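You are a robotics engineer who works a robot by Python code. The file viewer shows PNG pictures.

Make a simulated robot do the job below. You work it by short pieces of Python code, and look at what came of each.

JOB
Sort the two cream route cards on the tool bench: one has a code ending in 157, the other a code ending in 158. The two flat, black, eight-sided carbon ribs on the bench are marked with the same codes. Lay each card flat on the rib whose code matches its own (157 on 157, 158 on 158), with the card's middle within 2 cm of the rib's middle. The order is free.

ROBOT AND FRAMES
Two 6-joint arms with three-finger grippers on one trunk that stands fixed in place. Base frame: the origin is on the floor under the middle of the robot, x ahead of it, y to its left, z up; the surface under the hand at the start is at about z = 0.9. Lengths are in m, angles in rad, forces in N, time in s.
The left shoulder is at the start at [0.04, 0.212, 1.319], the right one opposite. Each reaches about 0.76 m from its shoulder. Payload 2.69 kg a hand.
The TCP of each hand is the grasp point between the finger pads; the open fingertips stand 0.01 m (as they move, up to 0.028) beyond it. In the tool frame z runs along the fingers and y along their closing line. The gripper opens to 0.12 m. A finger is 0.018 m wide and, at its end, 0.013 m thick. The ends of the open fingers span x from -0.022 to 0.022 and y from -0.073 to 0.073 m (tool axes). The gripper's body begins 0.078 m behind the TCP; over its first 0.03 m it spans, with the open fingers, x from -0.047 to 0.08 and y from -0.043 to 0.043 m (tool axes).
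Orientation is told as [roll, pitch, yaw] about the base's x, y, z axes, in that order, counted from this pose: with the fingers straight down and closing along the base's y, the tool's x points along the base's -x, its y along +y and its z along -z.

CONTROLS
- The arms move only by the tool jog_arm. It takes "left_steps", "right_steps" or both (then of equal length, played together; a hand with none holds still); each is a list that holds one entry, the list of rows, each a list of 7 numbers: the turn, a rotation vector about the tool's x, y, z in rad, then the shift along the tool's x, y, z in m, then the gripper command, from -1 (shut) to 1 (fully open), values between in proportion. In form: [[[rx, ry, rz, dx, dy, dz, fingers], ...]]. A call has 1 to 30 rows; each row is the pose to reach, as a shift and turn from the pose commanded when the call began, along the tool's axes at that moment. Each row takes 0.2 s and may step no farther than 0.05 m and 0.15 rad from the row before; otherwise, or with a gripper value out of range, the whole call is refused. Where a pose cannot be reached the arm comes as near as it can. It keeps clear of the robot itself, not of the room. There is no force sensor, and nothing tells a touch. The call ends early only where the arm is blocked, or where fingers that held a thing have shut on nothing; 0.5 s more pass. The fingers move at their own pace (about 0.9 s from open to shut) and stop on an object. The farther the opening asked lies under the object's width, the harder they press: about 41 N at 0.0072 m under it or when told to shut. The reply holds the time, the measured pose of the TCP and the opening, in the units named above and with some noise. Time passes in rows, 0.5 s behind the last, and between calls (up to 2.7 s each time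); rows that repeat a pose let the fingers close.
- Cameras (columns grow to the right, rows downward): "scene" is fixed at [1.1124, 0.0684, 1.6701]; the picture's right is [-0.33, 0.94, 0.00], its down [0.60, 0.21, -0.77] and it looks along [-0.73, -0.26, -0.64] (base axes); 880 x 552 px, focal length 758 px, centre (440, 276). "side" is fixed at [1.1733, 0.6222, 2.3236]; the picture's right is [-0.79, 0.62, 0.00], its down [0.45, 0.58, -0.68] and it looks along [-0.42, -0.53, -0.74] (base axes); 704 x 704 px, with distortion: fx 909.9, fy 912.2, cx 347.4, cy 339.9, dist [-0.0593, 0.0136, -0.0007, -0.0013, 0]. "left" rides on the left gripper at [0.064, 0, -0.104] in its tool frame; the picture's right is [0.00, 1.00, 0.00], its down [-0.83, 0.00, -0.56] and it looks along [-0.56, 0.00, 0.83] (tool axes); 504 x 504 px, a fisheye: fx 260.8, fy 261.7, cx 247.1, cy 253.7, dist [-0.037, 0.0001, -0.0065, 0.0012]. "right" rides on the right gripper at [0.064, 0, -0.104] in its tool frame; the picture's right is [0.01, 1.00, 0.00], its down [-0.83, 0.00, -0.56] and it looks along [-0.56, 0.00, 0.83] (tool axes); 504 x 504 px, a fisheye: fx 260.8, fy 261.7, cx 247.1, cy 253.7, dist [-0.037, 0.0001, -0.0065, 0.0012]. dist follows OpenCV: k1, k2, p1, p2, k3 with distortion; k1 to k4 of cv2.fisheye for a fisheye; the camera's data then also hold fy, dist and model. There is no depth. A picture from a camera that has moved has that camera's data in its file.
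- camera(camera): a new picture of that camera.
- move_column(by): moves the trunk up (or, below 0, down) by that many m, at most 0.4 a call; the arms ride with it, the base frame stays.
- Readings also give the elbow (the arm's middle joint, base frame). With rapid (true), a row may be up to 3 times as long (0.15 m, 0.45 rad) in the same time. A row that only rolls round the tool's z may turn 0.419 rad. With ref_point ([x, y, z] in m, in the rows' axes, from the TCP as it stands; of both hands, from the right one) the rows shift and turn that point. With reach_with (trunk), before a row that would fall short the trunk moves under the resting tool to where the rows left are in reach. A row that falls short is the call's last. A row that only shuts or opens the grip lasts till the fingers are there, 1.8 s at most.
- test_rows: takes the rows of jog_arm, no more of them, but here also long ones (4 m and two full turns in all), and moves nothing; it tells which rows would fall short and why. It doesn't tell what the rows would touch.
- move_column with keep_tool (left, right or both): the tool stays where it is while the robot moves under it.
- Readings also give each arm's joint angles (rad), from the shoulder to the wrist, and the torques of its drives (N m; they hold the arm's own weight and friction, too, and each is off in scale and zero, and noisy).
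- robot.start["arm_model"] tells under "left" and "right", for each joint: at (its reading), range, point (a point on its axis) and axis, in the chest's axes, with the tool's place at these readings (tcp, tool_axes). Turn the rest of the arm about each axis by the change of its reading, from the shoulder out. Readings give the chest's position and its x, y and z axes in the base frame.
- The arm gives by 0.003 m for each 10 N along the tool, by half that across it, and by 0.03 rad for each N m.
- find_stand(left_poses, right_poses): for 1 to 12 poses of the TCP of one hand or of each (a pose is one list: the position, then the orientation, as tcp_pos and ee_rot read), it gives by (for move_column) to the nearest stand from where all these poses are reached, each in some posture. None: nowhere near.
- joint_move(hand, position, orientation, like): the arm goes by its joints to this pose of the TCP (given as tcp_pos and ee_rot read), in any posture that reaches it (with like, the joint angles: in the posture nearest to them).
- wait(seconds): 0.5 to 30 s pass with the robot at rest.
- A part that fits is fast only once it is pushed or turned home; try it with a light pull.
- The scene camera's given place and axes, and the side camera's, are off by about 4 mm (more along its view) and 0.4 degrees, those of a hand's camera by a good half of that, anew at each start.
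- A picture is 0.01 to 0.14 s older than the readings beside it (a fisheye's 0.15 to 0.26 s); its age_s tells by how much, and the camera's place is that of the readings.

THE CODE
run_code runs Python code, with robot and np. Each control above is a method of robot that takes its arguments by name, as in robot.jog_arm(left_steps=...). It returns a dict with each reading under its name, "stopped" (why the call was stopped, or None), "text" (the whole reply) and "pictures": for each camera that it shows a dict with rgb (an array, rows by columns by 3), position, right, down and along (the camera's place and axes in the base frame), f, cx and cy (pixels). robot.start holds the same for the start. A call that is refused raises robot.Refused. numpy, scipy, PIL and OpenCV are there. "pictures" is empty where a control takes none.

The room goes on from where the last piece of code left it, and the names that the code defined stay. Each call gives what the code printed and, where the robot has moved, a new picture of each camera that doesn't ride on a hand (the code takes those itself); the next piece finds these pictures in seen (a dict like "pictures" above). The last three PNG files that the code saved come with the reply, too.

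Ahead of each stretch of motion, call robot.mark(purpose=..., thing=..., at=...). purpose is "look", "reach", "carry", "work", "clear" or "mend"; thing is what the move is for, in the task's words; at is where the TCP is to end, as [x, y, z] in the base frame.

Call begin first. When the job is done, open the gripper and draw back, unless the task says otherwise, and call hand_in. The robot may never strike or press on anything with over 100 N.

Request:
begin()

```text
The code runs in /workdir/runs/start0.
t: 0.0
left_tcp_pos: [0.5522, 0.2123, 1.0995]
left_ee_rot: [0.002, 0.0, 0.001]
left_width: 0.12
left_joint angles: [1.215, 0.0, 0.0, 0.796, 0.0, -2.011, 0.0]
left_joint torques: [12.1, -0.5, -0.21, 5.08, -0.03, -0.05, -0.01]
left_elbow: [0.323, 0.209, 1.2433]
right_tcp_pos: [0.2978, -0.4113, 1.0992]
right_ee_rot: [0.003, 0.0, 0.0]
right_width: 0.1199
right_joint angles: [-0.201, 1.824, 0.0, 2.056, 1.702, -1.276, 0.49]
right_joint torques: [6.3, 11.44, -0.17, -0.32, -0.05, 0.05, 0.06]
right_elbow: [0.0815, -0.4944, 1.3872]
trunk travel left (down, up): [-0.446, 0.052]
chest position: [0.0002, -0.0004, 1.3193]
chest axes: [[1.0, 0.0, -0.0002], [0.0, 1.0, 0.0001], [0.0002, -0.0001, 1.0]]
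at 0 s; pictures: scene, side
```

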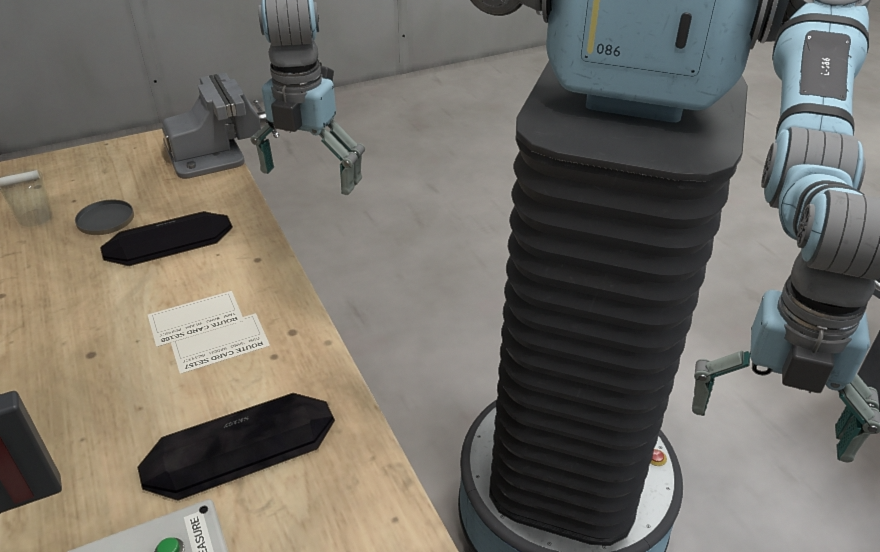

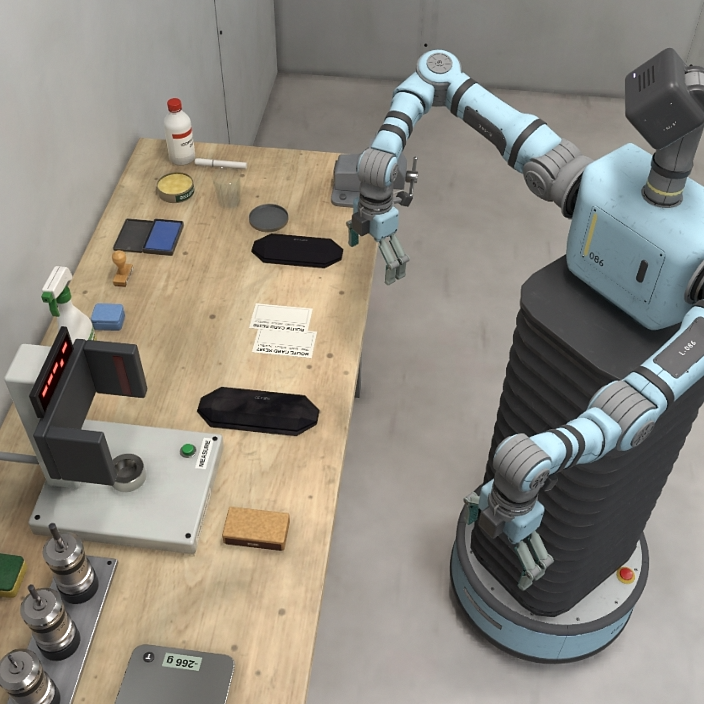

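```python
import numpy as np, cv2
from PIL import Image
print(robot.start.keys())
print(robot.start['arm_model'])
P={}
for c in ['scene','side','left','right']:
    r=robot.camera(camera=c)
    p=r['pictures'][c]; P[c]=p
    print(c,{k:v for k,v in p.items() if k!='rgb'})
def crop(p,x0,y0,x1,y1,s,name):
    im=Image.fromarray(p['rgb']).crop((x0,y0,x1,y1)).resize(((x1-x0)*s,(y1-y0)*s),Image.BICUBIC); im.save(name)
crop(P['scene'],80,190,360,510,4,'a.png')
crop(P['side'],180,200,380,450,5,'b.png')
Image.fromarray(np.hstack([P['left']['rgb'],P['right']['rgb']])).save('c.png')
```

```text
dict_keys(['stopped', 'text', 't', 'left_tcp_pos', 'left_ee_rot', 'left_width', 'left_joint angles', 'left_joint torques', 'left_elbow', 'right_tcp_pos', 'right_ee_rot', 'right_width', 'right_joint angles', 'right_joint torques', 'right_elbow', 'trunk travel left (down, up)', 'chest position', 'chest axes', 'pictures', 'arm_model'])
{'left': {'at': [1.2144, 0.0, 0.0, 0.79517, -0.00017, -2.0101, -0.00035], 'range': [[-1.15192, 2.96706], [-0.40143, 2.56563], [0.0, 0.0], [0.03491, 2.51327], [-2.86234, 2.86234], [-2.00713, 2.00713], [-3.00197, 3.00197]], 'point': [[0.0397, 0.1476, 0.0001], [0.0397, 0.2123, 0.0001], [0.1222, 0.2122, -0.0306], [0.3241, 0.2122, -0.0762], [0.4051, 0.2122, -0.0688], [0.5521, 0.2122, 0.0003], [0.5521, 0.2122, -0.0547]], 'axis': [[0.0, -1.0, 0.0001], [0.3488, 0.0001, 0.9372], [0.0, 0.0, 0.0], [0.0, -1.0, 0.0002], [-0.9052, 0.0, -0.425], [0.0001, -1.0, -0.0001], [0.0003, -0.0001, 1.0]], 'slides': [False, False, False, False, False, False, False], 'tcp': [0.5521, 0.2122, -0.2201], 'tool_axes': [[-1.0, 0.0002, 0.0003], [0.0002, 1.0, 0.0001], [-0.0003, 0.0001, -1.0]]}, 'right': {'at': [-0.20054, 1.82457, 0.0, 2.0553, 1.70152, -1.27496, 0.49026], 'range': [[-1.15192, 2.96706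], [-0.40143, 2.56563], [0.0, 0.0], [0.03491, 2.51327], [-2.86234, 2.86234], [-2.00713, 2.00713], [-3.00197, 3.00197]], 'point': [[0.0397, -0.1472, 0.0001], [0.0397, -0.2119, 0.0001], [0.0441, -0.297, 0.0218], [0.0816, -0.4956, 0.0668], [0.1599, -0.4849, 0.048], [0.297, -0.4117, 0.0008], [0.2971, -0.4117, -0.0542]], 'axis': [[0.0, -1.0, 0.0001], [-0.98, 0.0, 0.1989], [0.0, 0.0, 0.0], [0.1926, 0.2512, 0.9486], [0.8439, 0.4508, -0.2907], [0.4713, -0.882, 0.0005], [0.0009, -0.0001, -1.0]], 'slides': [False, False, False, False, False, False, False], 'tcp': [0.2972, -0.4117, -0.2196], 'tool_axes': [[-1.0, -0.0006, -0.0009], [-0.0006, 1.0, -0.0001], [0.0009, -0.0001, -1.0]]}}
scene {'position': array([1.1124, 0.0684, 1.6701]), 'right': array([-0.3335,  0.9427,  0.    ]), 'down': array([ 0.6015,  0.2128, -0.77  ]), 'along': array([-0.726 , -0.2568, -0.638 ]), 'f': 758.3, 'cx': 440.0, 'cy': 276.0, 'age_s': 0.053}
side {'position': array([1.1733, 0.6222, 2.3236]), 'right': array([-0.7877,  0.6161,  0.    ]), 'down': array([ 0.4534,  0.5798, -0.677 ]), 'along': array([-0.4171, -0.5332, -0.736 ]), 'f': 909.9, 'cx': 347.4, 'cy': 339.9, 'fy': 912.2, 'dist': array([-0.0593,  0.0136, -0.0007, -0.0013,  0.    ]), 'model': 'radial', 'age_s': 0.03}
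left {'position': array([0.49  , 0.2126, 1.2036]), 'right': array([5.5e-03, 1.0e+00, 1.0e-04]), 'down': array([ 0.8321, -0.0046,  0.5545]), 'along': array([ 0.5545, -0.003 , -0.8321]), 'f': 260.8, 'cx': 247.1, 'cy': 253.7, 'fy': 261.7, 'dist': array([-0.037 ,  0.0001, -0.0065,  0.0012]), 'model': 'fisheye', 'age_s': 0.201}
right {'position': array([ 0.2339, -0.4129,  1.2031]), 'right': array([-4.1e-03,  1.0e+00, -4.0e-04]), 'down': array([0.8311, 0.0036, 0.5561]), 'along': array([ 0.5561,  0.0019, -0.8311]), 'f': 260.8, 'cx': 247.1, 'cy': 253.7, 'fy': 261.7, 'dist': array([-0.037 ,  0.0001, -0.0065,  0.0012]), 'model': 'fisheye', 'age_s': 0.191}
at 0 s; pictures: a.png, b.png, c.png
```

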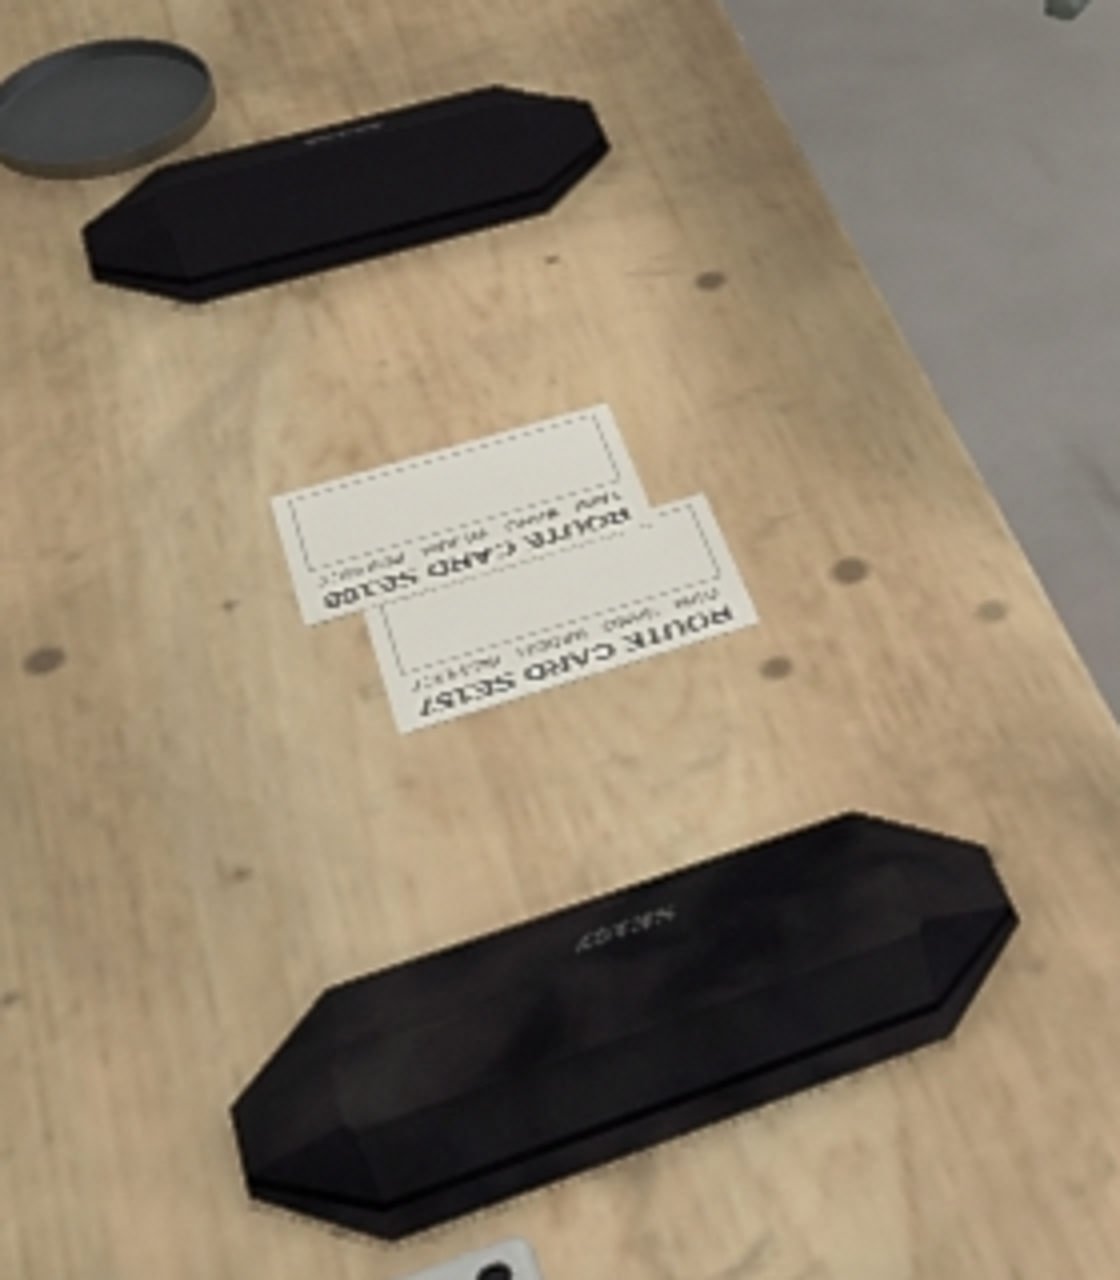

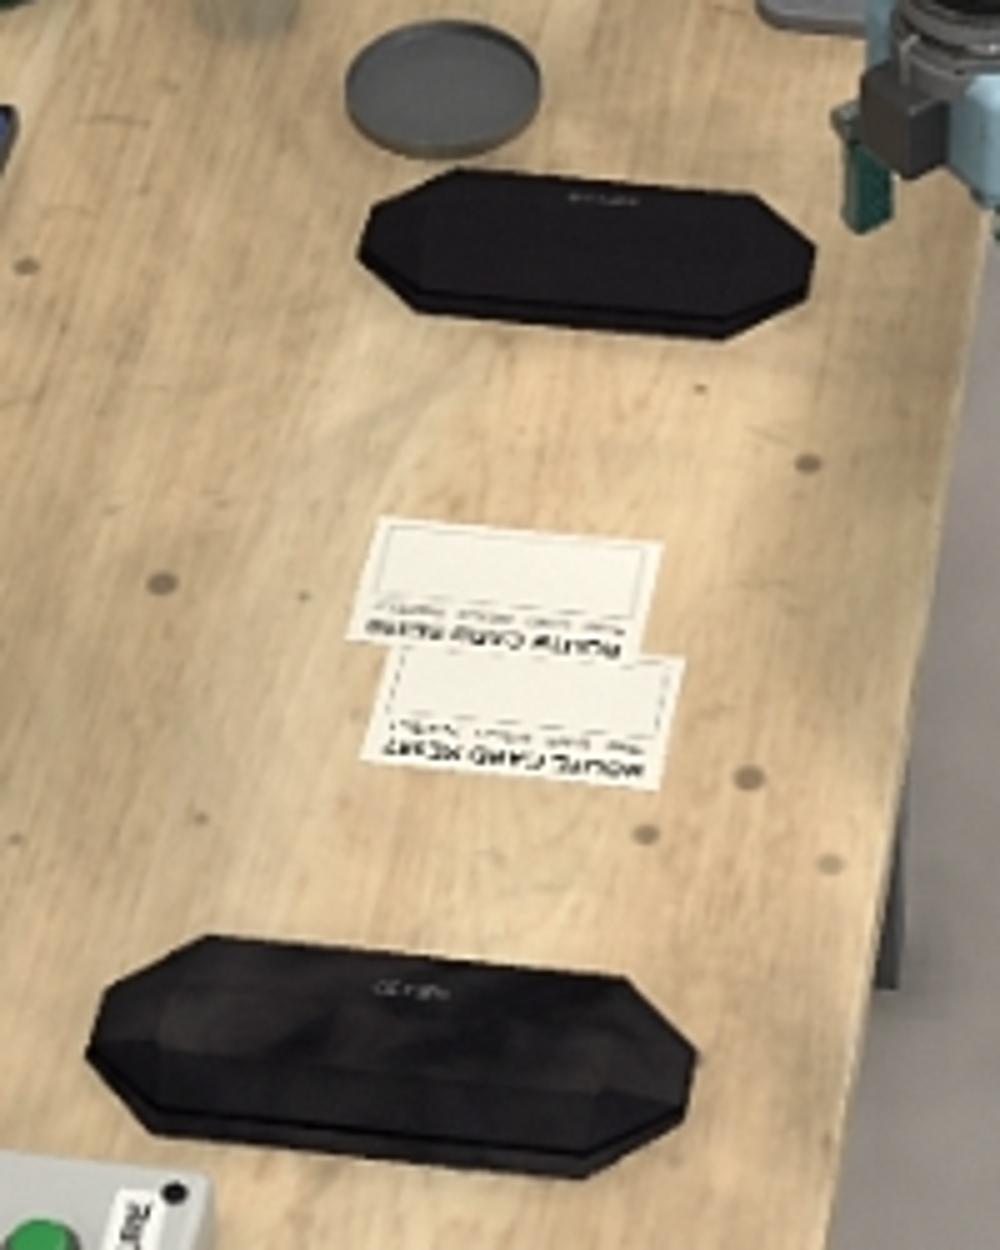

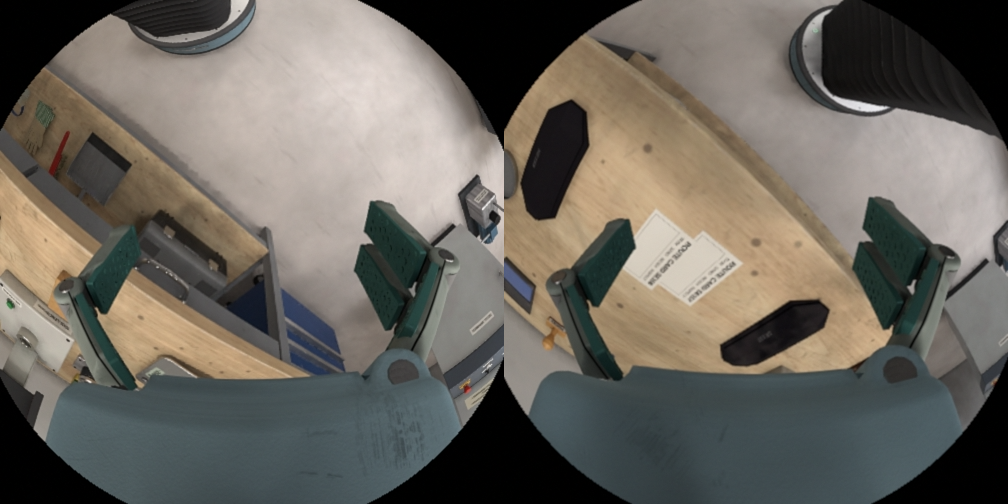

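```python
def ray(p,u,v):
    K=np.array([[p['f'],0,p['cx']],[0,p.get('fy',p['f']),p['cy']],[0,0,1.]])
    pt=np.array([[[u,v]]],float)
    m=p.get('model')
    if m=='fisheye': n=cv2.fisheye.undistortPoints(pt,K,np.array(p['dist'],float))[0,0]
    elif m=='radial': n=cv2.undistortPoints(pt,K,np.array(p['dist'],float))[0,0]
    else: n=np.array([(u-p['cx'])/p['f'],(v-p['cy'])/p['f']])
    d=n[0]*np.array(p['right'])+n[1]*np.array(p['down'])+np.array(p['along'])
    return np.array(p['position']),d/np.linalg.norm(d)
def proj(p,X):
    X=np.atleast_2d(X).astype(float)-np.array(p['position'])
    c=np.stack([X@p['right'],X@p['down'],X@p['along']],1)
    m=p.get('model'); fx=p['f']; fy=p.get('fy',fx)
    if m=='fisheye':
        r=np.hypot(c[:,0],c[:,1]); th=np.arctan2(r,c[:,2]); k=p['dist']
        td=th*(1+k[0]*th**2+k[1]*th**4+k[2]*th**6+k[3]*th**8)
        x=c[:,0]/r*td; y=c[:,1]/r*td
    else:
        x=c[:,0]/c[:,2]; y=c[:,1]/c[:,2]
        if m=='radial':
            k1,k2,p1,p2,k3=p['dist']; r2=x*x+y*y; s=1+k1*r2+k2*r2**2+k3*r2**3
            x,y=x*s+2*p1*x*y+p2*(r2+2*x*x), y*s+p1*(r2+2*y*y)+2*p2*x*y
    return np.stack([fx*x+p['cx'],fy*y+p['cy']],1)
def onz(p,u,v,z):
    o,d=ray(p,u,v); return o+d*(z-o[2])/d[2]
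def tri(obs):
    A=np.zeros((3,3));b=np.zeros(3)
    rs=[ray(*o) for o in obs]
    for o,d in rs:
        M=np.eye(3)-np.outer(d,d);A+=M;b+=M@o
    X=np.linalg.solve(A,b)
    return X,[float(np.linalg.norm(np.cross(X-o,d))) for o,d in rs]
np.set_printoptions(precision=4,suppress=True)
sc=lambda x,y:(P['scene'],80+x/4-.5,190+y/4-.5)
sd=lambda x,y:(P['side'],180+x/5-.5,200+y/5-.5)
pairs={'A1':((272,496),(380,516)),'A2':((607,403),(663,541)),'A4':((306,626),(346,639)),
'B2':((704,492),(685,658)),'B3':((760,624),(659,791)),'B4':((403,733),(360,759)),
'k1':((849,571),(749,778)),'k2':((777,668),(647,834)),'k3':((709,281),(808,464)),'k4':((43,660),(162,583)),
'r1a':((853,811),(624,976)),'r1b':((327,990),(208,935)),'r2a':((497,86),(755,195)),'r2b':((158,169),(459,167))}
for k,(a,b) in pairs.items(): print(k,*tri([sc(*a),sd(*b)]))
crop(P['right'],0,80,340,380,4,'a.png')
```

```text
A1 [ 0.4433 -0.649   0.872 ] [0.001937005131086801, 0.0019370051310872954]
A2 [ 0.3535 -0.5549  0.8743] [0.0012415905505818385, 0.0012415905505815102]
A4 [ 0.4962 -0.5972  0.8684] [0.0013102373731148935, 0.0013102373731151485]
B2 [ 0.3903 -0.4888  0.8777] [0.0012305879035312954, 0.0012305879035310484]
B3 [ 0.4437 -0.4354  0.8744] [0.0006528580883878878, 0.0006528580883877567]
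B4 [ 0.5334 -0.5295  0.8731] [0.0002689744272367015, 0.0002689744272364486]
k1 [ 0.4108 -0.4153  0.8779] [0.0008455389328646233, 0.0008455389328645994]
k2 [ 0.4632 -0.4173  0.8764] [0.00041681658170954574, 0.0004168165817097037]
k3 [ 0.2729 -0.5537  0.8759] [0.002309027347123537, 0.0023090273471235534]
k4 [ 0.5394 -0.6823  0.8626] [0.0019188136810106434, 0.0019188136810107136]
r1a [ 0.5195 -0.3561  0.8827] [0.00035203110122720055, 0.00035203110122715843]
r1b [ 0.6357 -0.491   0.8672] [0.0001853669319829126, 0.0001853669319829007]
r2a [ 0.1812 -0.7151  0.8777] [0.0031661987752888516, 0.003166198775288774]
r2b [ 0.2773 -0.8283  0.8698] [0.003570479031089983, 0.003570479031090083]
at 0 s; pictures: a.png
```

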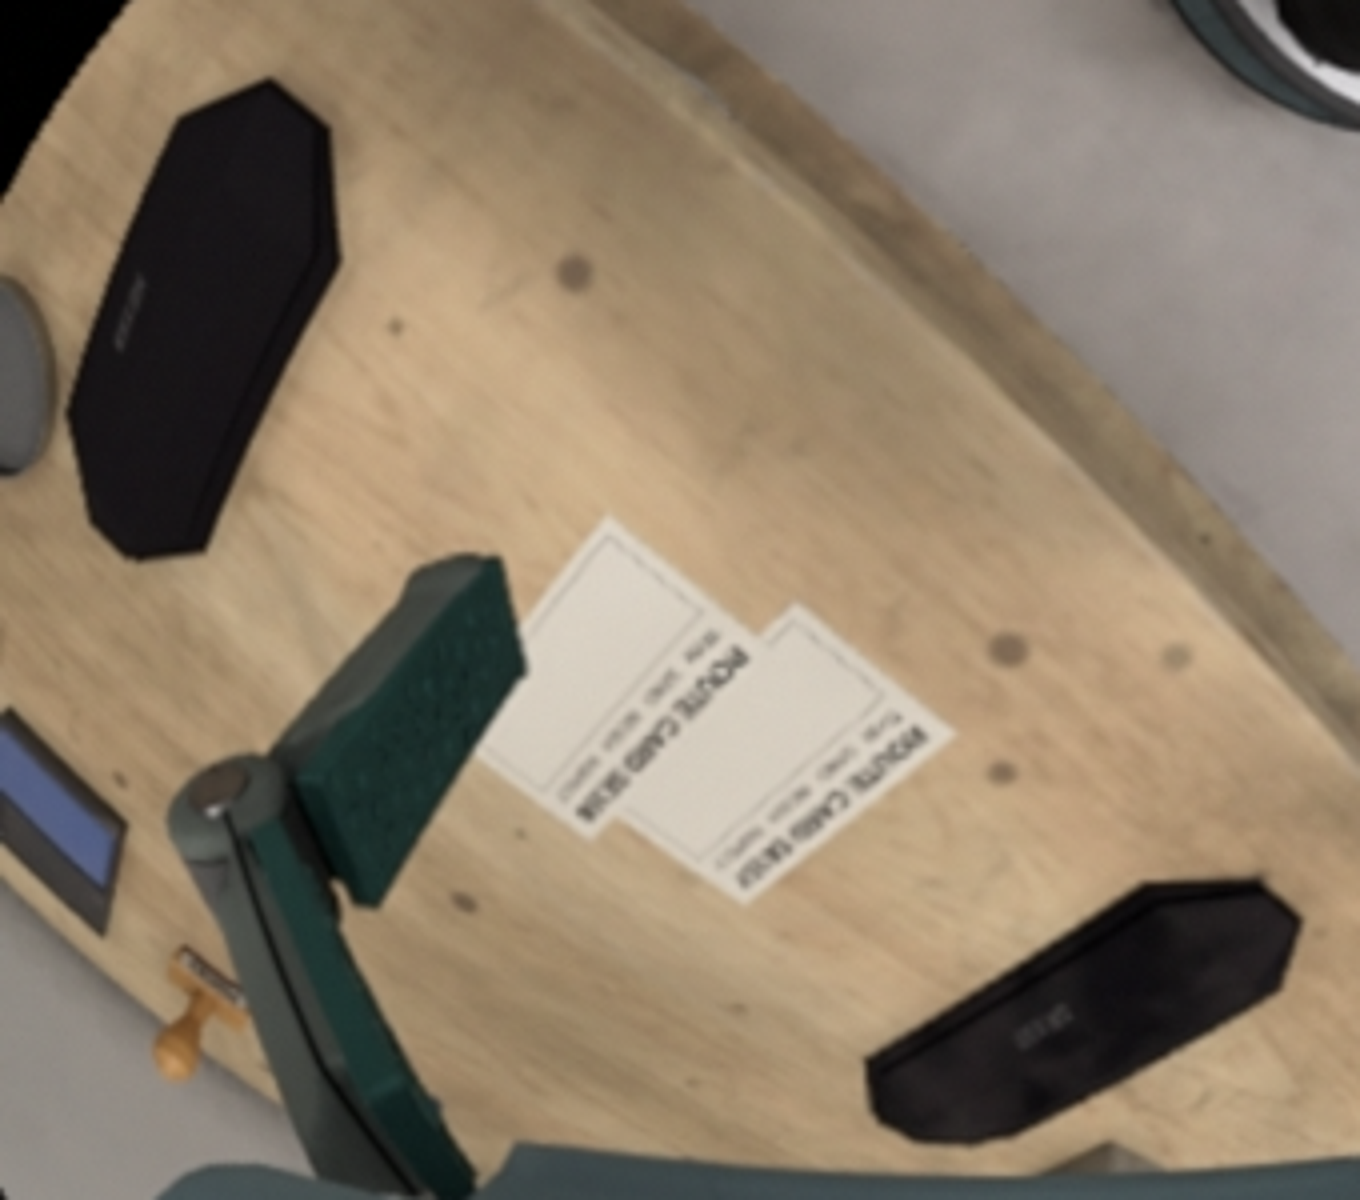

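```python
def grab(c,n=6):
    ps=[robot.camera(camera=c)['pictures'][c] for i in range(n)]
    p=dict(ps[0]); p['rgb']=np.mean([q['rgb'].astype(float) for q in ps],0).round().astype(np.uint8)
    for k in ['position','right','down','along']: p[k]=np.mean([q[k] for q in ps],0)
    return p
for c in ['scene','side','right']: P[c]=grab(c,8)
P0=dict(P)
rt=lambda x,y:(P['right'],0+x/4-.5,80+y/4-.5)
third={'A2':(609,514),'A4':(591,840),'B2':(796,601),'B3':(957,734),'B4':(746,905),'k1':(1008,650),'k2':(1002,772),'k3':(575,273),'k4':(464,902)}
for k,c in third.items():
    a,b=pairs[k]; print(k,*tri([sc(*a),sd(*b),rt(*c)]), tri([sc(*a),rt(*c)])[0],tri([sd(*b),rt(*c)])[0])
def topdown(p,z,x0,x1,y0,y1,res=0.0005,ang=0,org=(0,0)):
    xs=np.arange(x0,x1,res);ys=np.arange(y1,y0,-res)
    X,Y=np.meshgrid(xs,ys);c,s=np.cos(ang),np.sin(ang)
    W=np.stack([org[0]+c*X.ravel()-s*Y.ravel(),org[1]+s*X.ravel()+c*Y.ravel(),np.full(X.size,z)],1)
    uv=proj(p,W).astype(np.float32)
    return cv2.remap(p['rgb'],uv[:,0].reshape(X.shape),uv[:,1].reshape(X.shape),cv2.INTER_CUBIC)
crop(P['scene'],140,280,280,380,9,'a.png')
im=Image.fromarray(P['scene']['rgb']).crop((210,405,265,435)).rotate(180).resize((880,480),Image.BICUBIC).point(lambda v:min(255,v*2))
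im2=Image.fromarray(P['scene']['rgb']).crop((140,208,195,238)).rotate(180).resize((880,480),Image.BICUBIC).point(lambda v:min(255,v*2))
Image.fromarray(np.vstack([im,im2])).save('b.png')
print(robot.camera(camera='scene')['text'])
```

```text
A2 [ 0.3668 -0.5415  0.8918] [0.0026652892111150434, 0.00377324017701042, 0.0013657808608824712] [ 0.3686 -0.543   0.891 ] [ 0.3658 -0.539   0.8949]
A4 [ 0.5116 -0.5777  0.8937] [0.003000120402903463, 0.004544024179790587, 0.0026438561233899666] [ 0.5142 -0.5797  0.8929] [ 0.5094 -0.5756  0.8966]
B2 [ 0.4013 -0.4782  0.8927] [0.002281767995806284, 0.0033523976923013708, 0.0012565240831796448] [ 0.4029 -0.4794  0.8924] [ 0.4003 -0.4767  0.8944]
B3 [ 0.4562 -0.4235  0.8928] [0.002438638730717895, 0.0037398175210248985, 0.0016300943489919416] [ 0.4583 -0.4245  0.8924] [ 0.4549 -0.4224  0.8946]
B4 [ 0.5456 -0.5144  0.8942] [0.002407476854851026, 0.003533142530773197, 0.0022986152928119296] [ 0.5479 -0.5157  0.8936] [ 0.5438 -0.5134  0.8965]
k1 [ 0.4212 -0.406   0.8924] [0.002312837472017194, 0.00298936600111263, 0.0009220981600975567] [ 0.4227 -0.4068  0.8922] [ 0.4202 -0.4048  0.8937]
k2 [ 0.474  -0.407   0.8928] [0.002155437951729805, 0.0032200865879219013, 0.0013699225407461091] [ 0.4759 -0.4078  0.8924] [ 0.4728 -0.4061  0.8943]
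k3 [ 0.2833 -0.5442  0.8881] [0.0029049630916482567, 0.0035936763320233893, 0.0009604683868917794] [ 0.2846 -0.5455  0.8884] [ 0.283  -0.5416  0.8901]
k4 [ 0.556  -0.657   0.8927] [0.0035300318824851157, 0.005002824952189287, 0.0031404315881492784] [ 0.5589 -0.6596  0.8919] [ 0.5534 -0.6542  0.896 ]
taken
at 0 s; pictures: a.png, b.png
```

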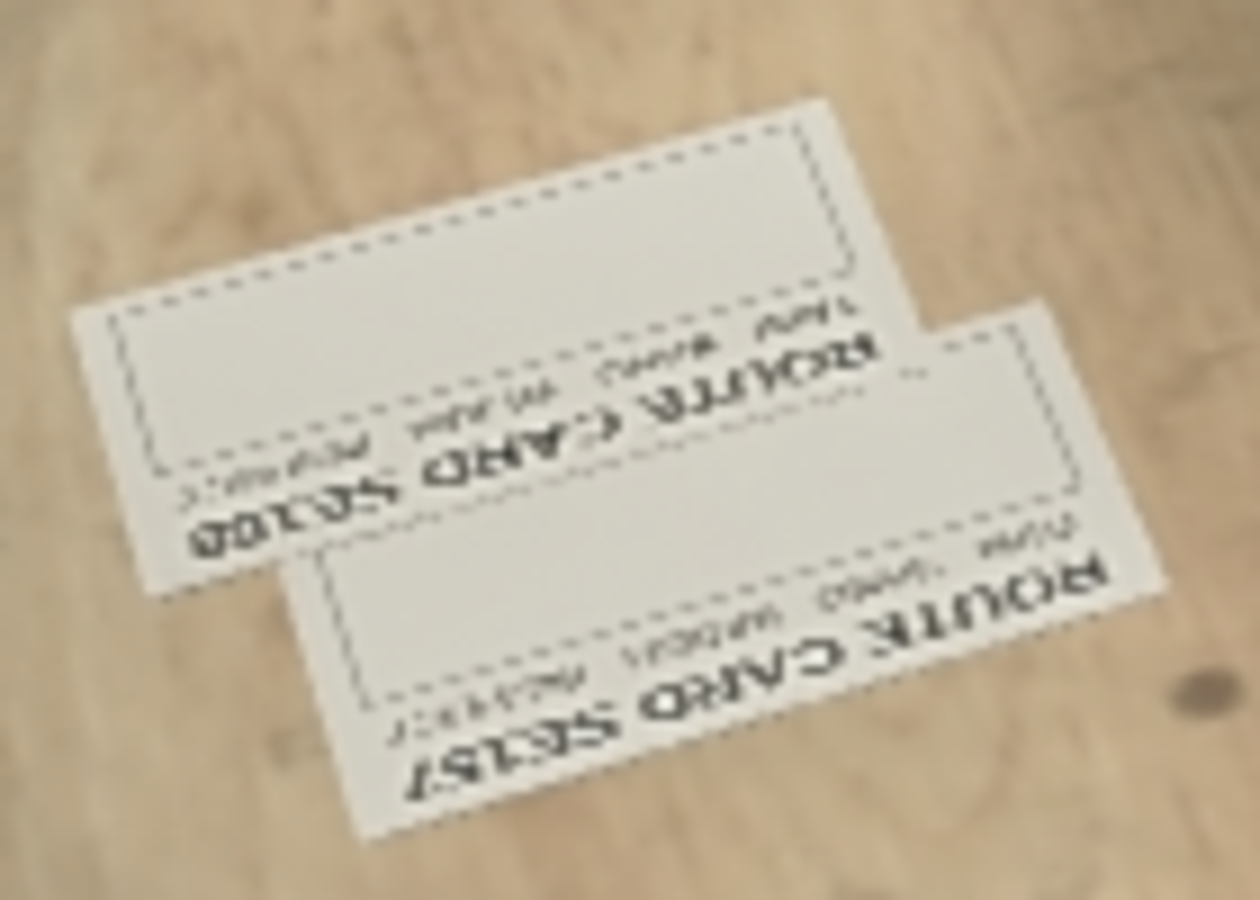

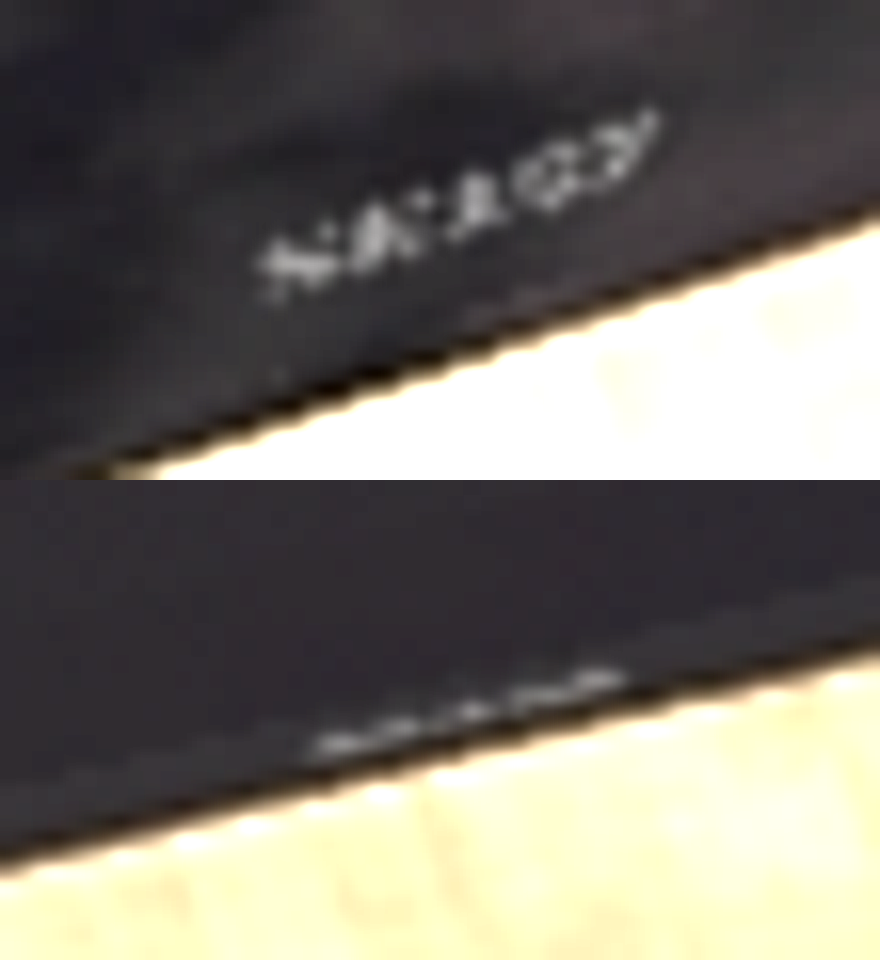

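```python
from scipy.optimize import least_squares
from scipy.spatial.transform import Rotation as Rot
def adj(p,d):
    q=dict(p);R=Rot.from_rotvec(d[3:6]).as_matrix()
    q['position']=p['position']+d[:3]
    for k in ['right','down','along']: q[k]=R@p[k]
    return q
keys=['A1','A2','A4','B2','B3','B4','k1','k2','k3','k4']
obs=[]
for i,k in enumerate(keys):
    obs.append((0,i,sc(*pairs[k][0])[1:]));obs.append((1,i,sd(*pairs[k][1])[1:]))
    if k in third: obs.append((2,i,rt(*third[k])[1:]))
cams=[P0['scene'],P0['side'],P0['right']]
def res(x):
    cs=[adj(c,x[6*i:6*i+6]) for i,c in enumerate(cams)];z=x[18];pts=x[19:].reshape(-1,2)
    r=[(proj(cs[c],[*pts[i],z])[0]-uv)/0.4 for c,i,uv in obs]
    sig=np.array([.004]*3+[.006]*3+[.004]*3+[.006]*3+[.002]*3+[.004]*3)
    return np.concatenate(r+[x[:18]/sig])
x0=np.concatenate([np.zeros(18),[0.893],np.array([onz(*sc(*pairs[k][0]),0.893)[:2] for k in keys]).ravel()])
s=least_squares(res,x0);x=s.x;C=np.linalg.inv(s.jac.T@s.jac)
print(x[:18].reshape(3,6),x[18],np.sqrt(C[18,18]),s.cost)
pt=dict(zip(keys,x[19:].reshape(-1,2)));print(pt)
for a,b in [('A1','A2'),('A4','A1'),('B3','B2'),('B4','B3')]:
    d=pt[a]-pt[b];print(a,b,np.linalg.norm(d),np.degrees(np.arctan2(d[1],d[0])))
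Q=[adj(c,x[6*i:6*i+6]) for i,c in enumerate(cams)];ZT=x[18]
for q,n in zip(Q,'abc'):
    im=topdown(q,ZT,0.1,0.8,-0.9,-0.2,0.0007).copy()
    for g in np.arange(0,1001,1000/7): 
        cv2.line(im,(int(g),0),(int(g),1000),(0,120,255),1);cv2.line(im,(0,int(g)),(1000,int(g)),(0,120,255),1)
    Image.fromarray(im).save(n+'.png')
```

```text
[[-0.0024 -0.0036  0.0006  0.0005  0.0025 -0.0064]
 [ 0.0008  0.0013  0.0013 -0.0005  0.0028  0.0023]
 [ 0.0004  0.0006 -0.0005  0.0018  0.0025  0.0034]] 0.8976562849334435 0.0026431226518492204 9.000553887594577
{'A1': array([ 0.4539, -0.629 ]), 'A2': array([ 0.365 , -0.5381]), 'A4': array([ 0.5086, -0.5752]), 'B2': array([ 0.3988, -0.476 ]), 'B3': array([ 0.4534, -0.422 ]), 'B4': array([ 0.5422, -0.5125]), 'k1': array([ 0.4184, -0.4044]), 'k2': array([ 0.4709, -0.4055]), 'k3': array([ 0.2831, -0.539 ]), 'k4': array([ 0.5532, -0.6534])}
A1 A2 0.12708629839440583 -45.63641090457378
A4 A1 0.07669740871631951 44.50747984620287
B3 B2 0.07682533296428923 44.73544351744494
B4 B3 0.12680654082117382 -45.53757675898757
at 0 s; pictures: a.png, b.png, c.png
```

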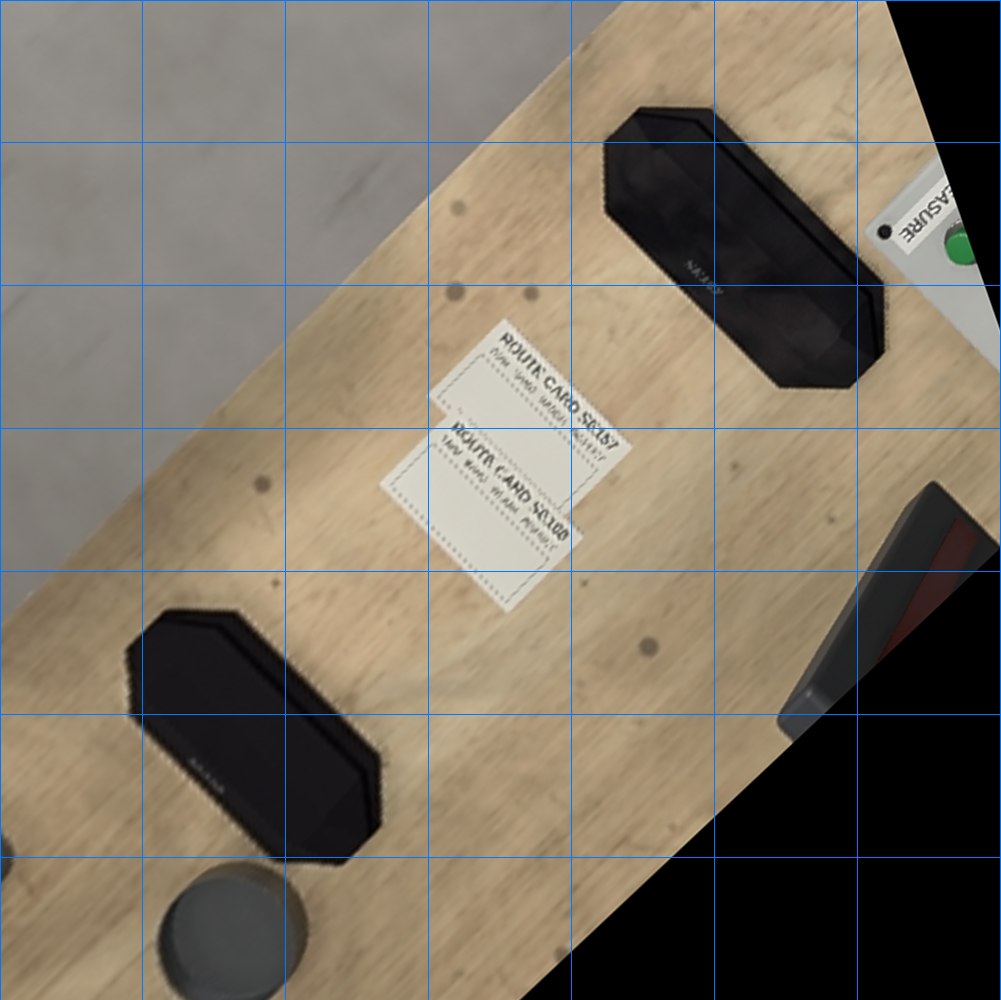

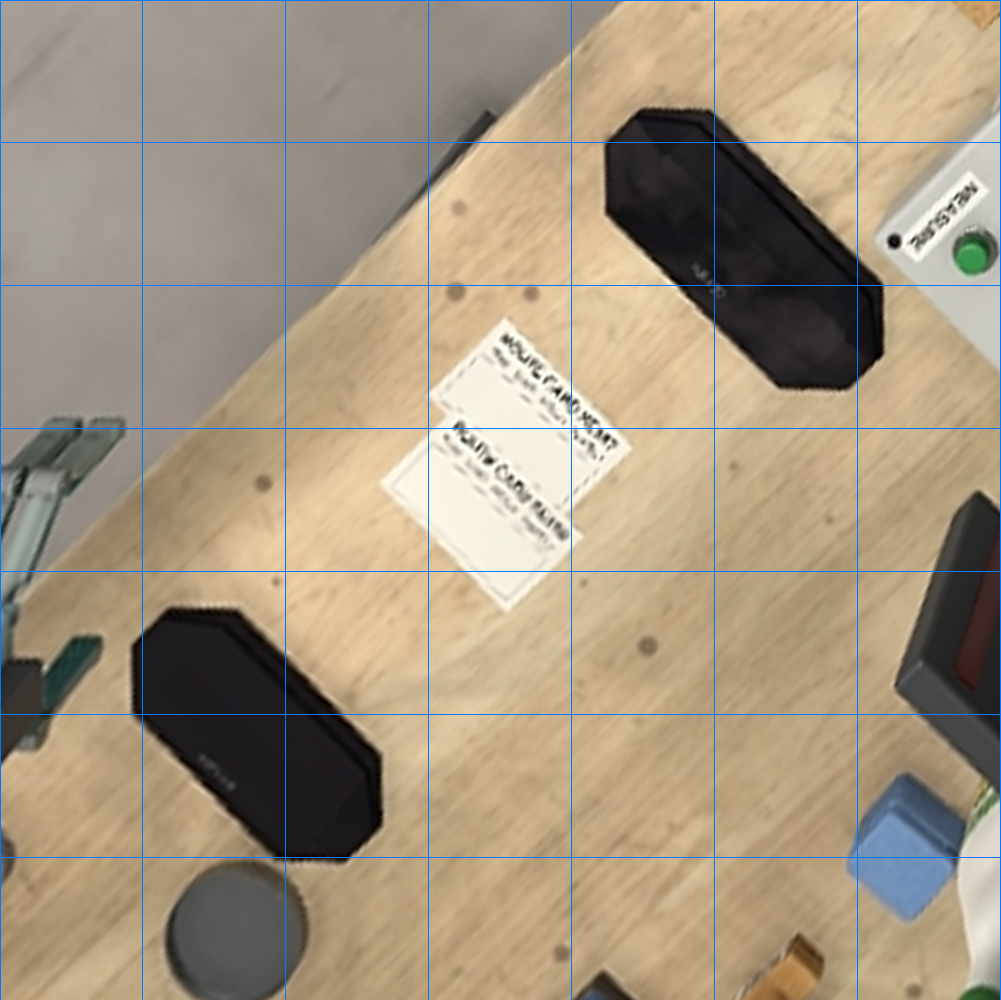

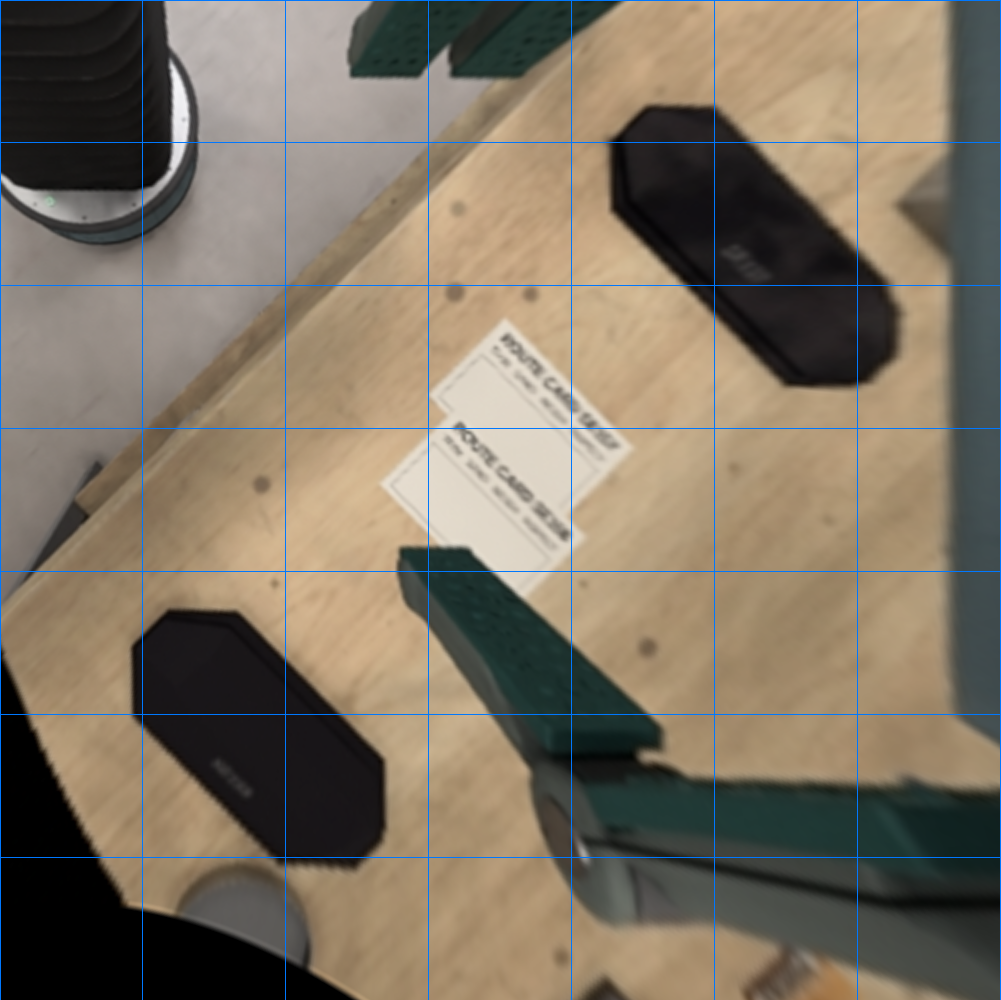

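```python
def enh(p,box,s,g=4):
    return Image.fromarray(p['rgb']).crop(box).resize(((box[2]-box[0])*s,(box[3]-box[1])*s),Image.BICUBIC).point(lambda v:min(255,int(v*g)))
a=enh(P0['scene'],(130,385,340,505),6);b=enh(P0['scene'],(95,200,235,275),9,6)
Image.fromarray(np.vstack([a,b])).save('a.png')
a=enh(P0['side'],(190,380,330,440),9);b=enh(P0['side'],(245,225,350,275),12,6)
Image.fromarray(np.vstack([a,b])).save('b.png')
a=enh(P0['right'],(210,265,330,395),7);b=enh(P0['right'],(10,95,90,225),7,6)
Image.fromarray(np.hstack([a,b])).save('c.png')
```

```text
at 0 s; pictures: a.png, b.png, c.png
```

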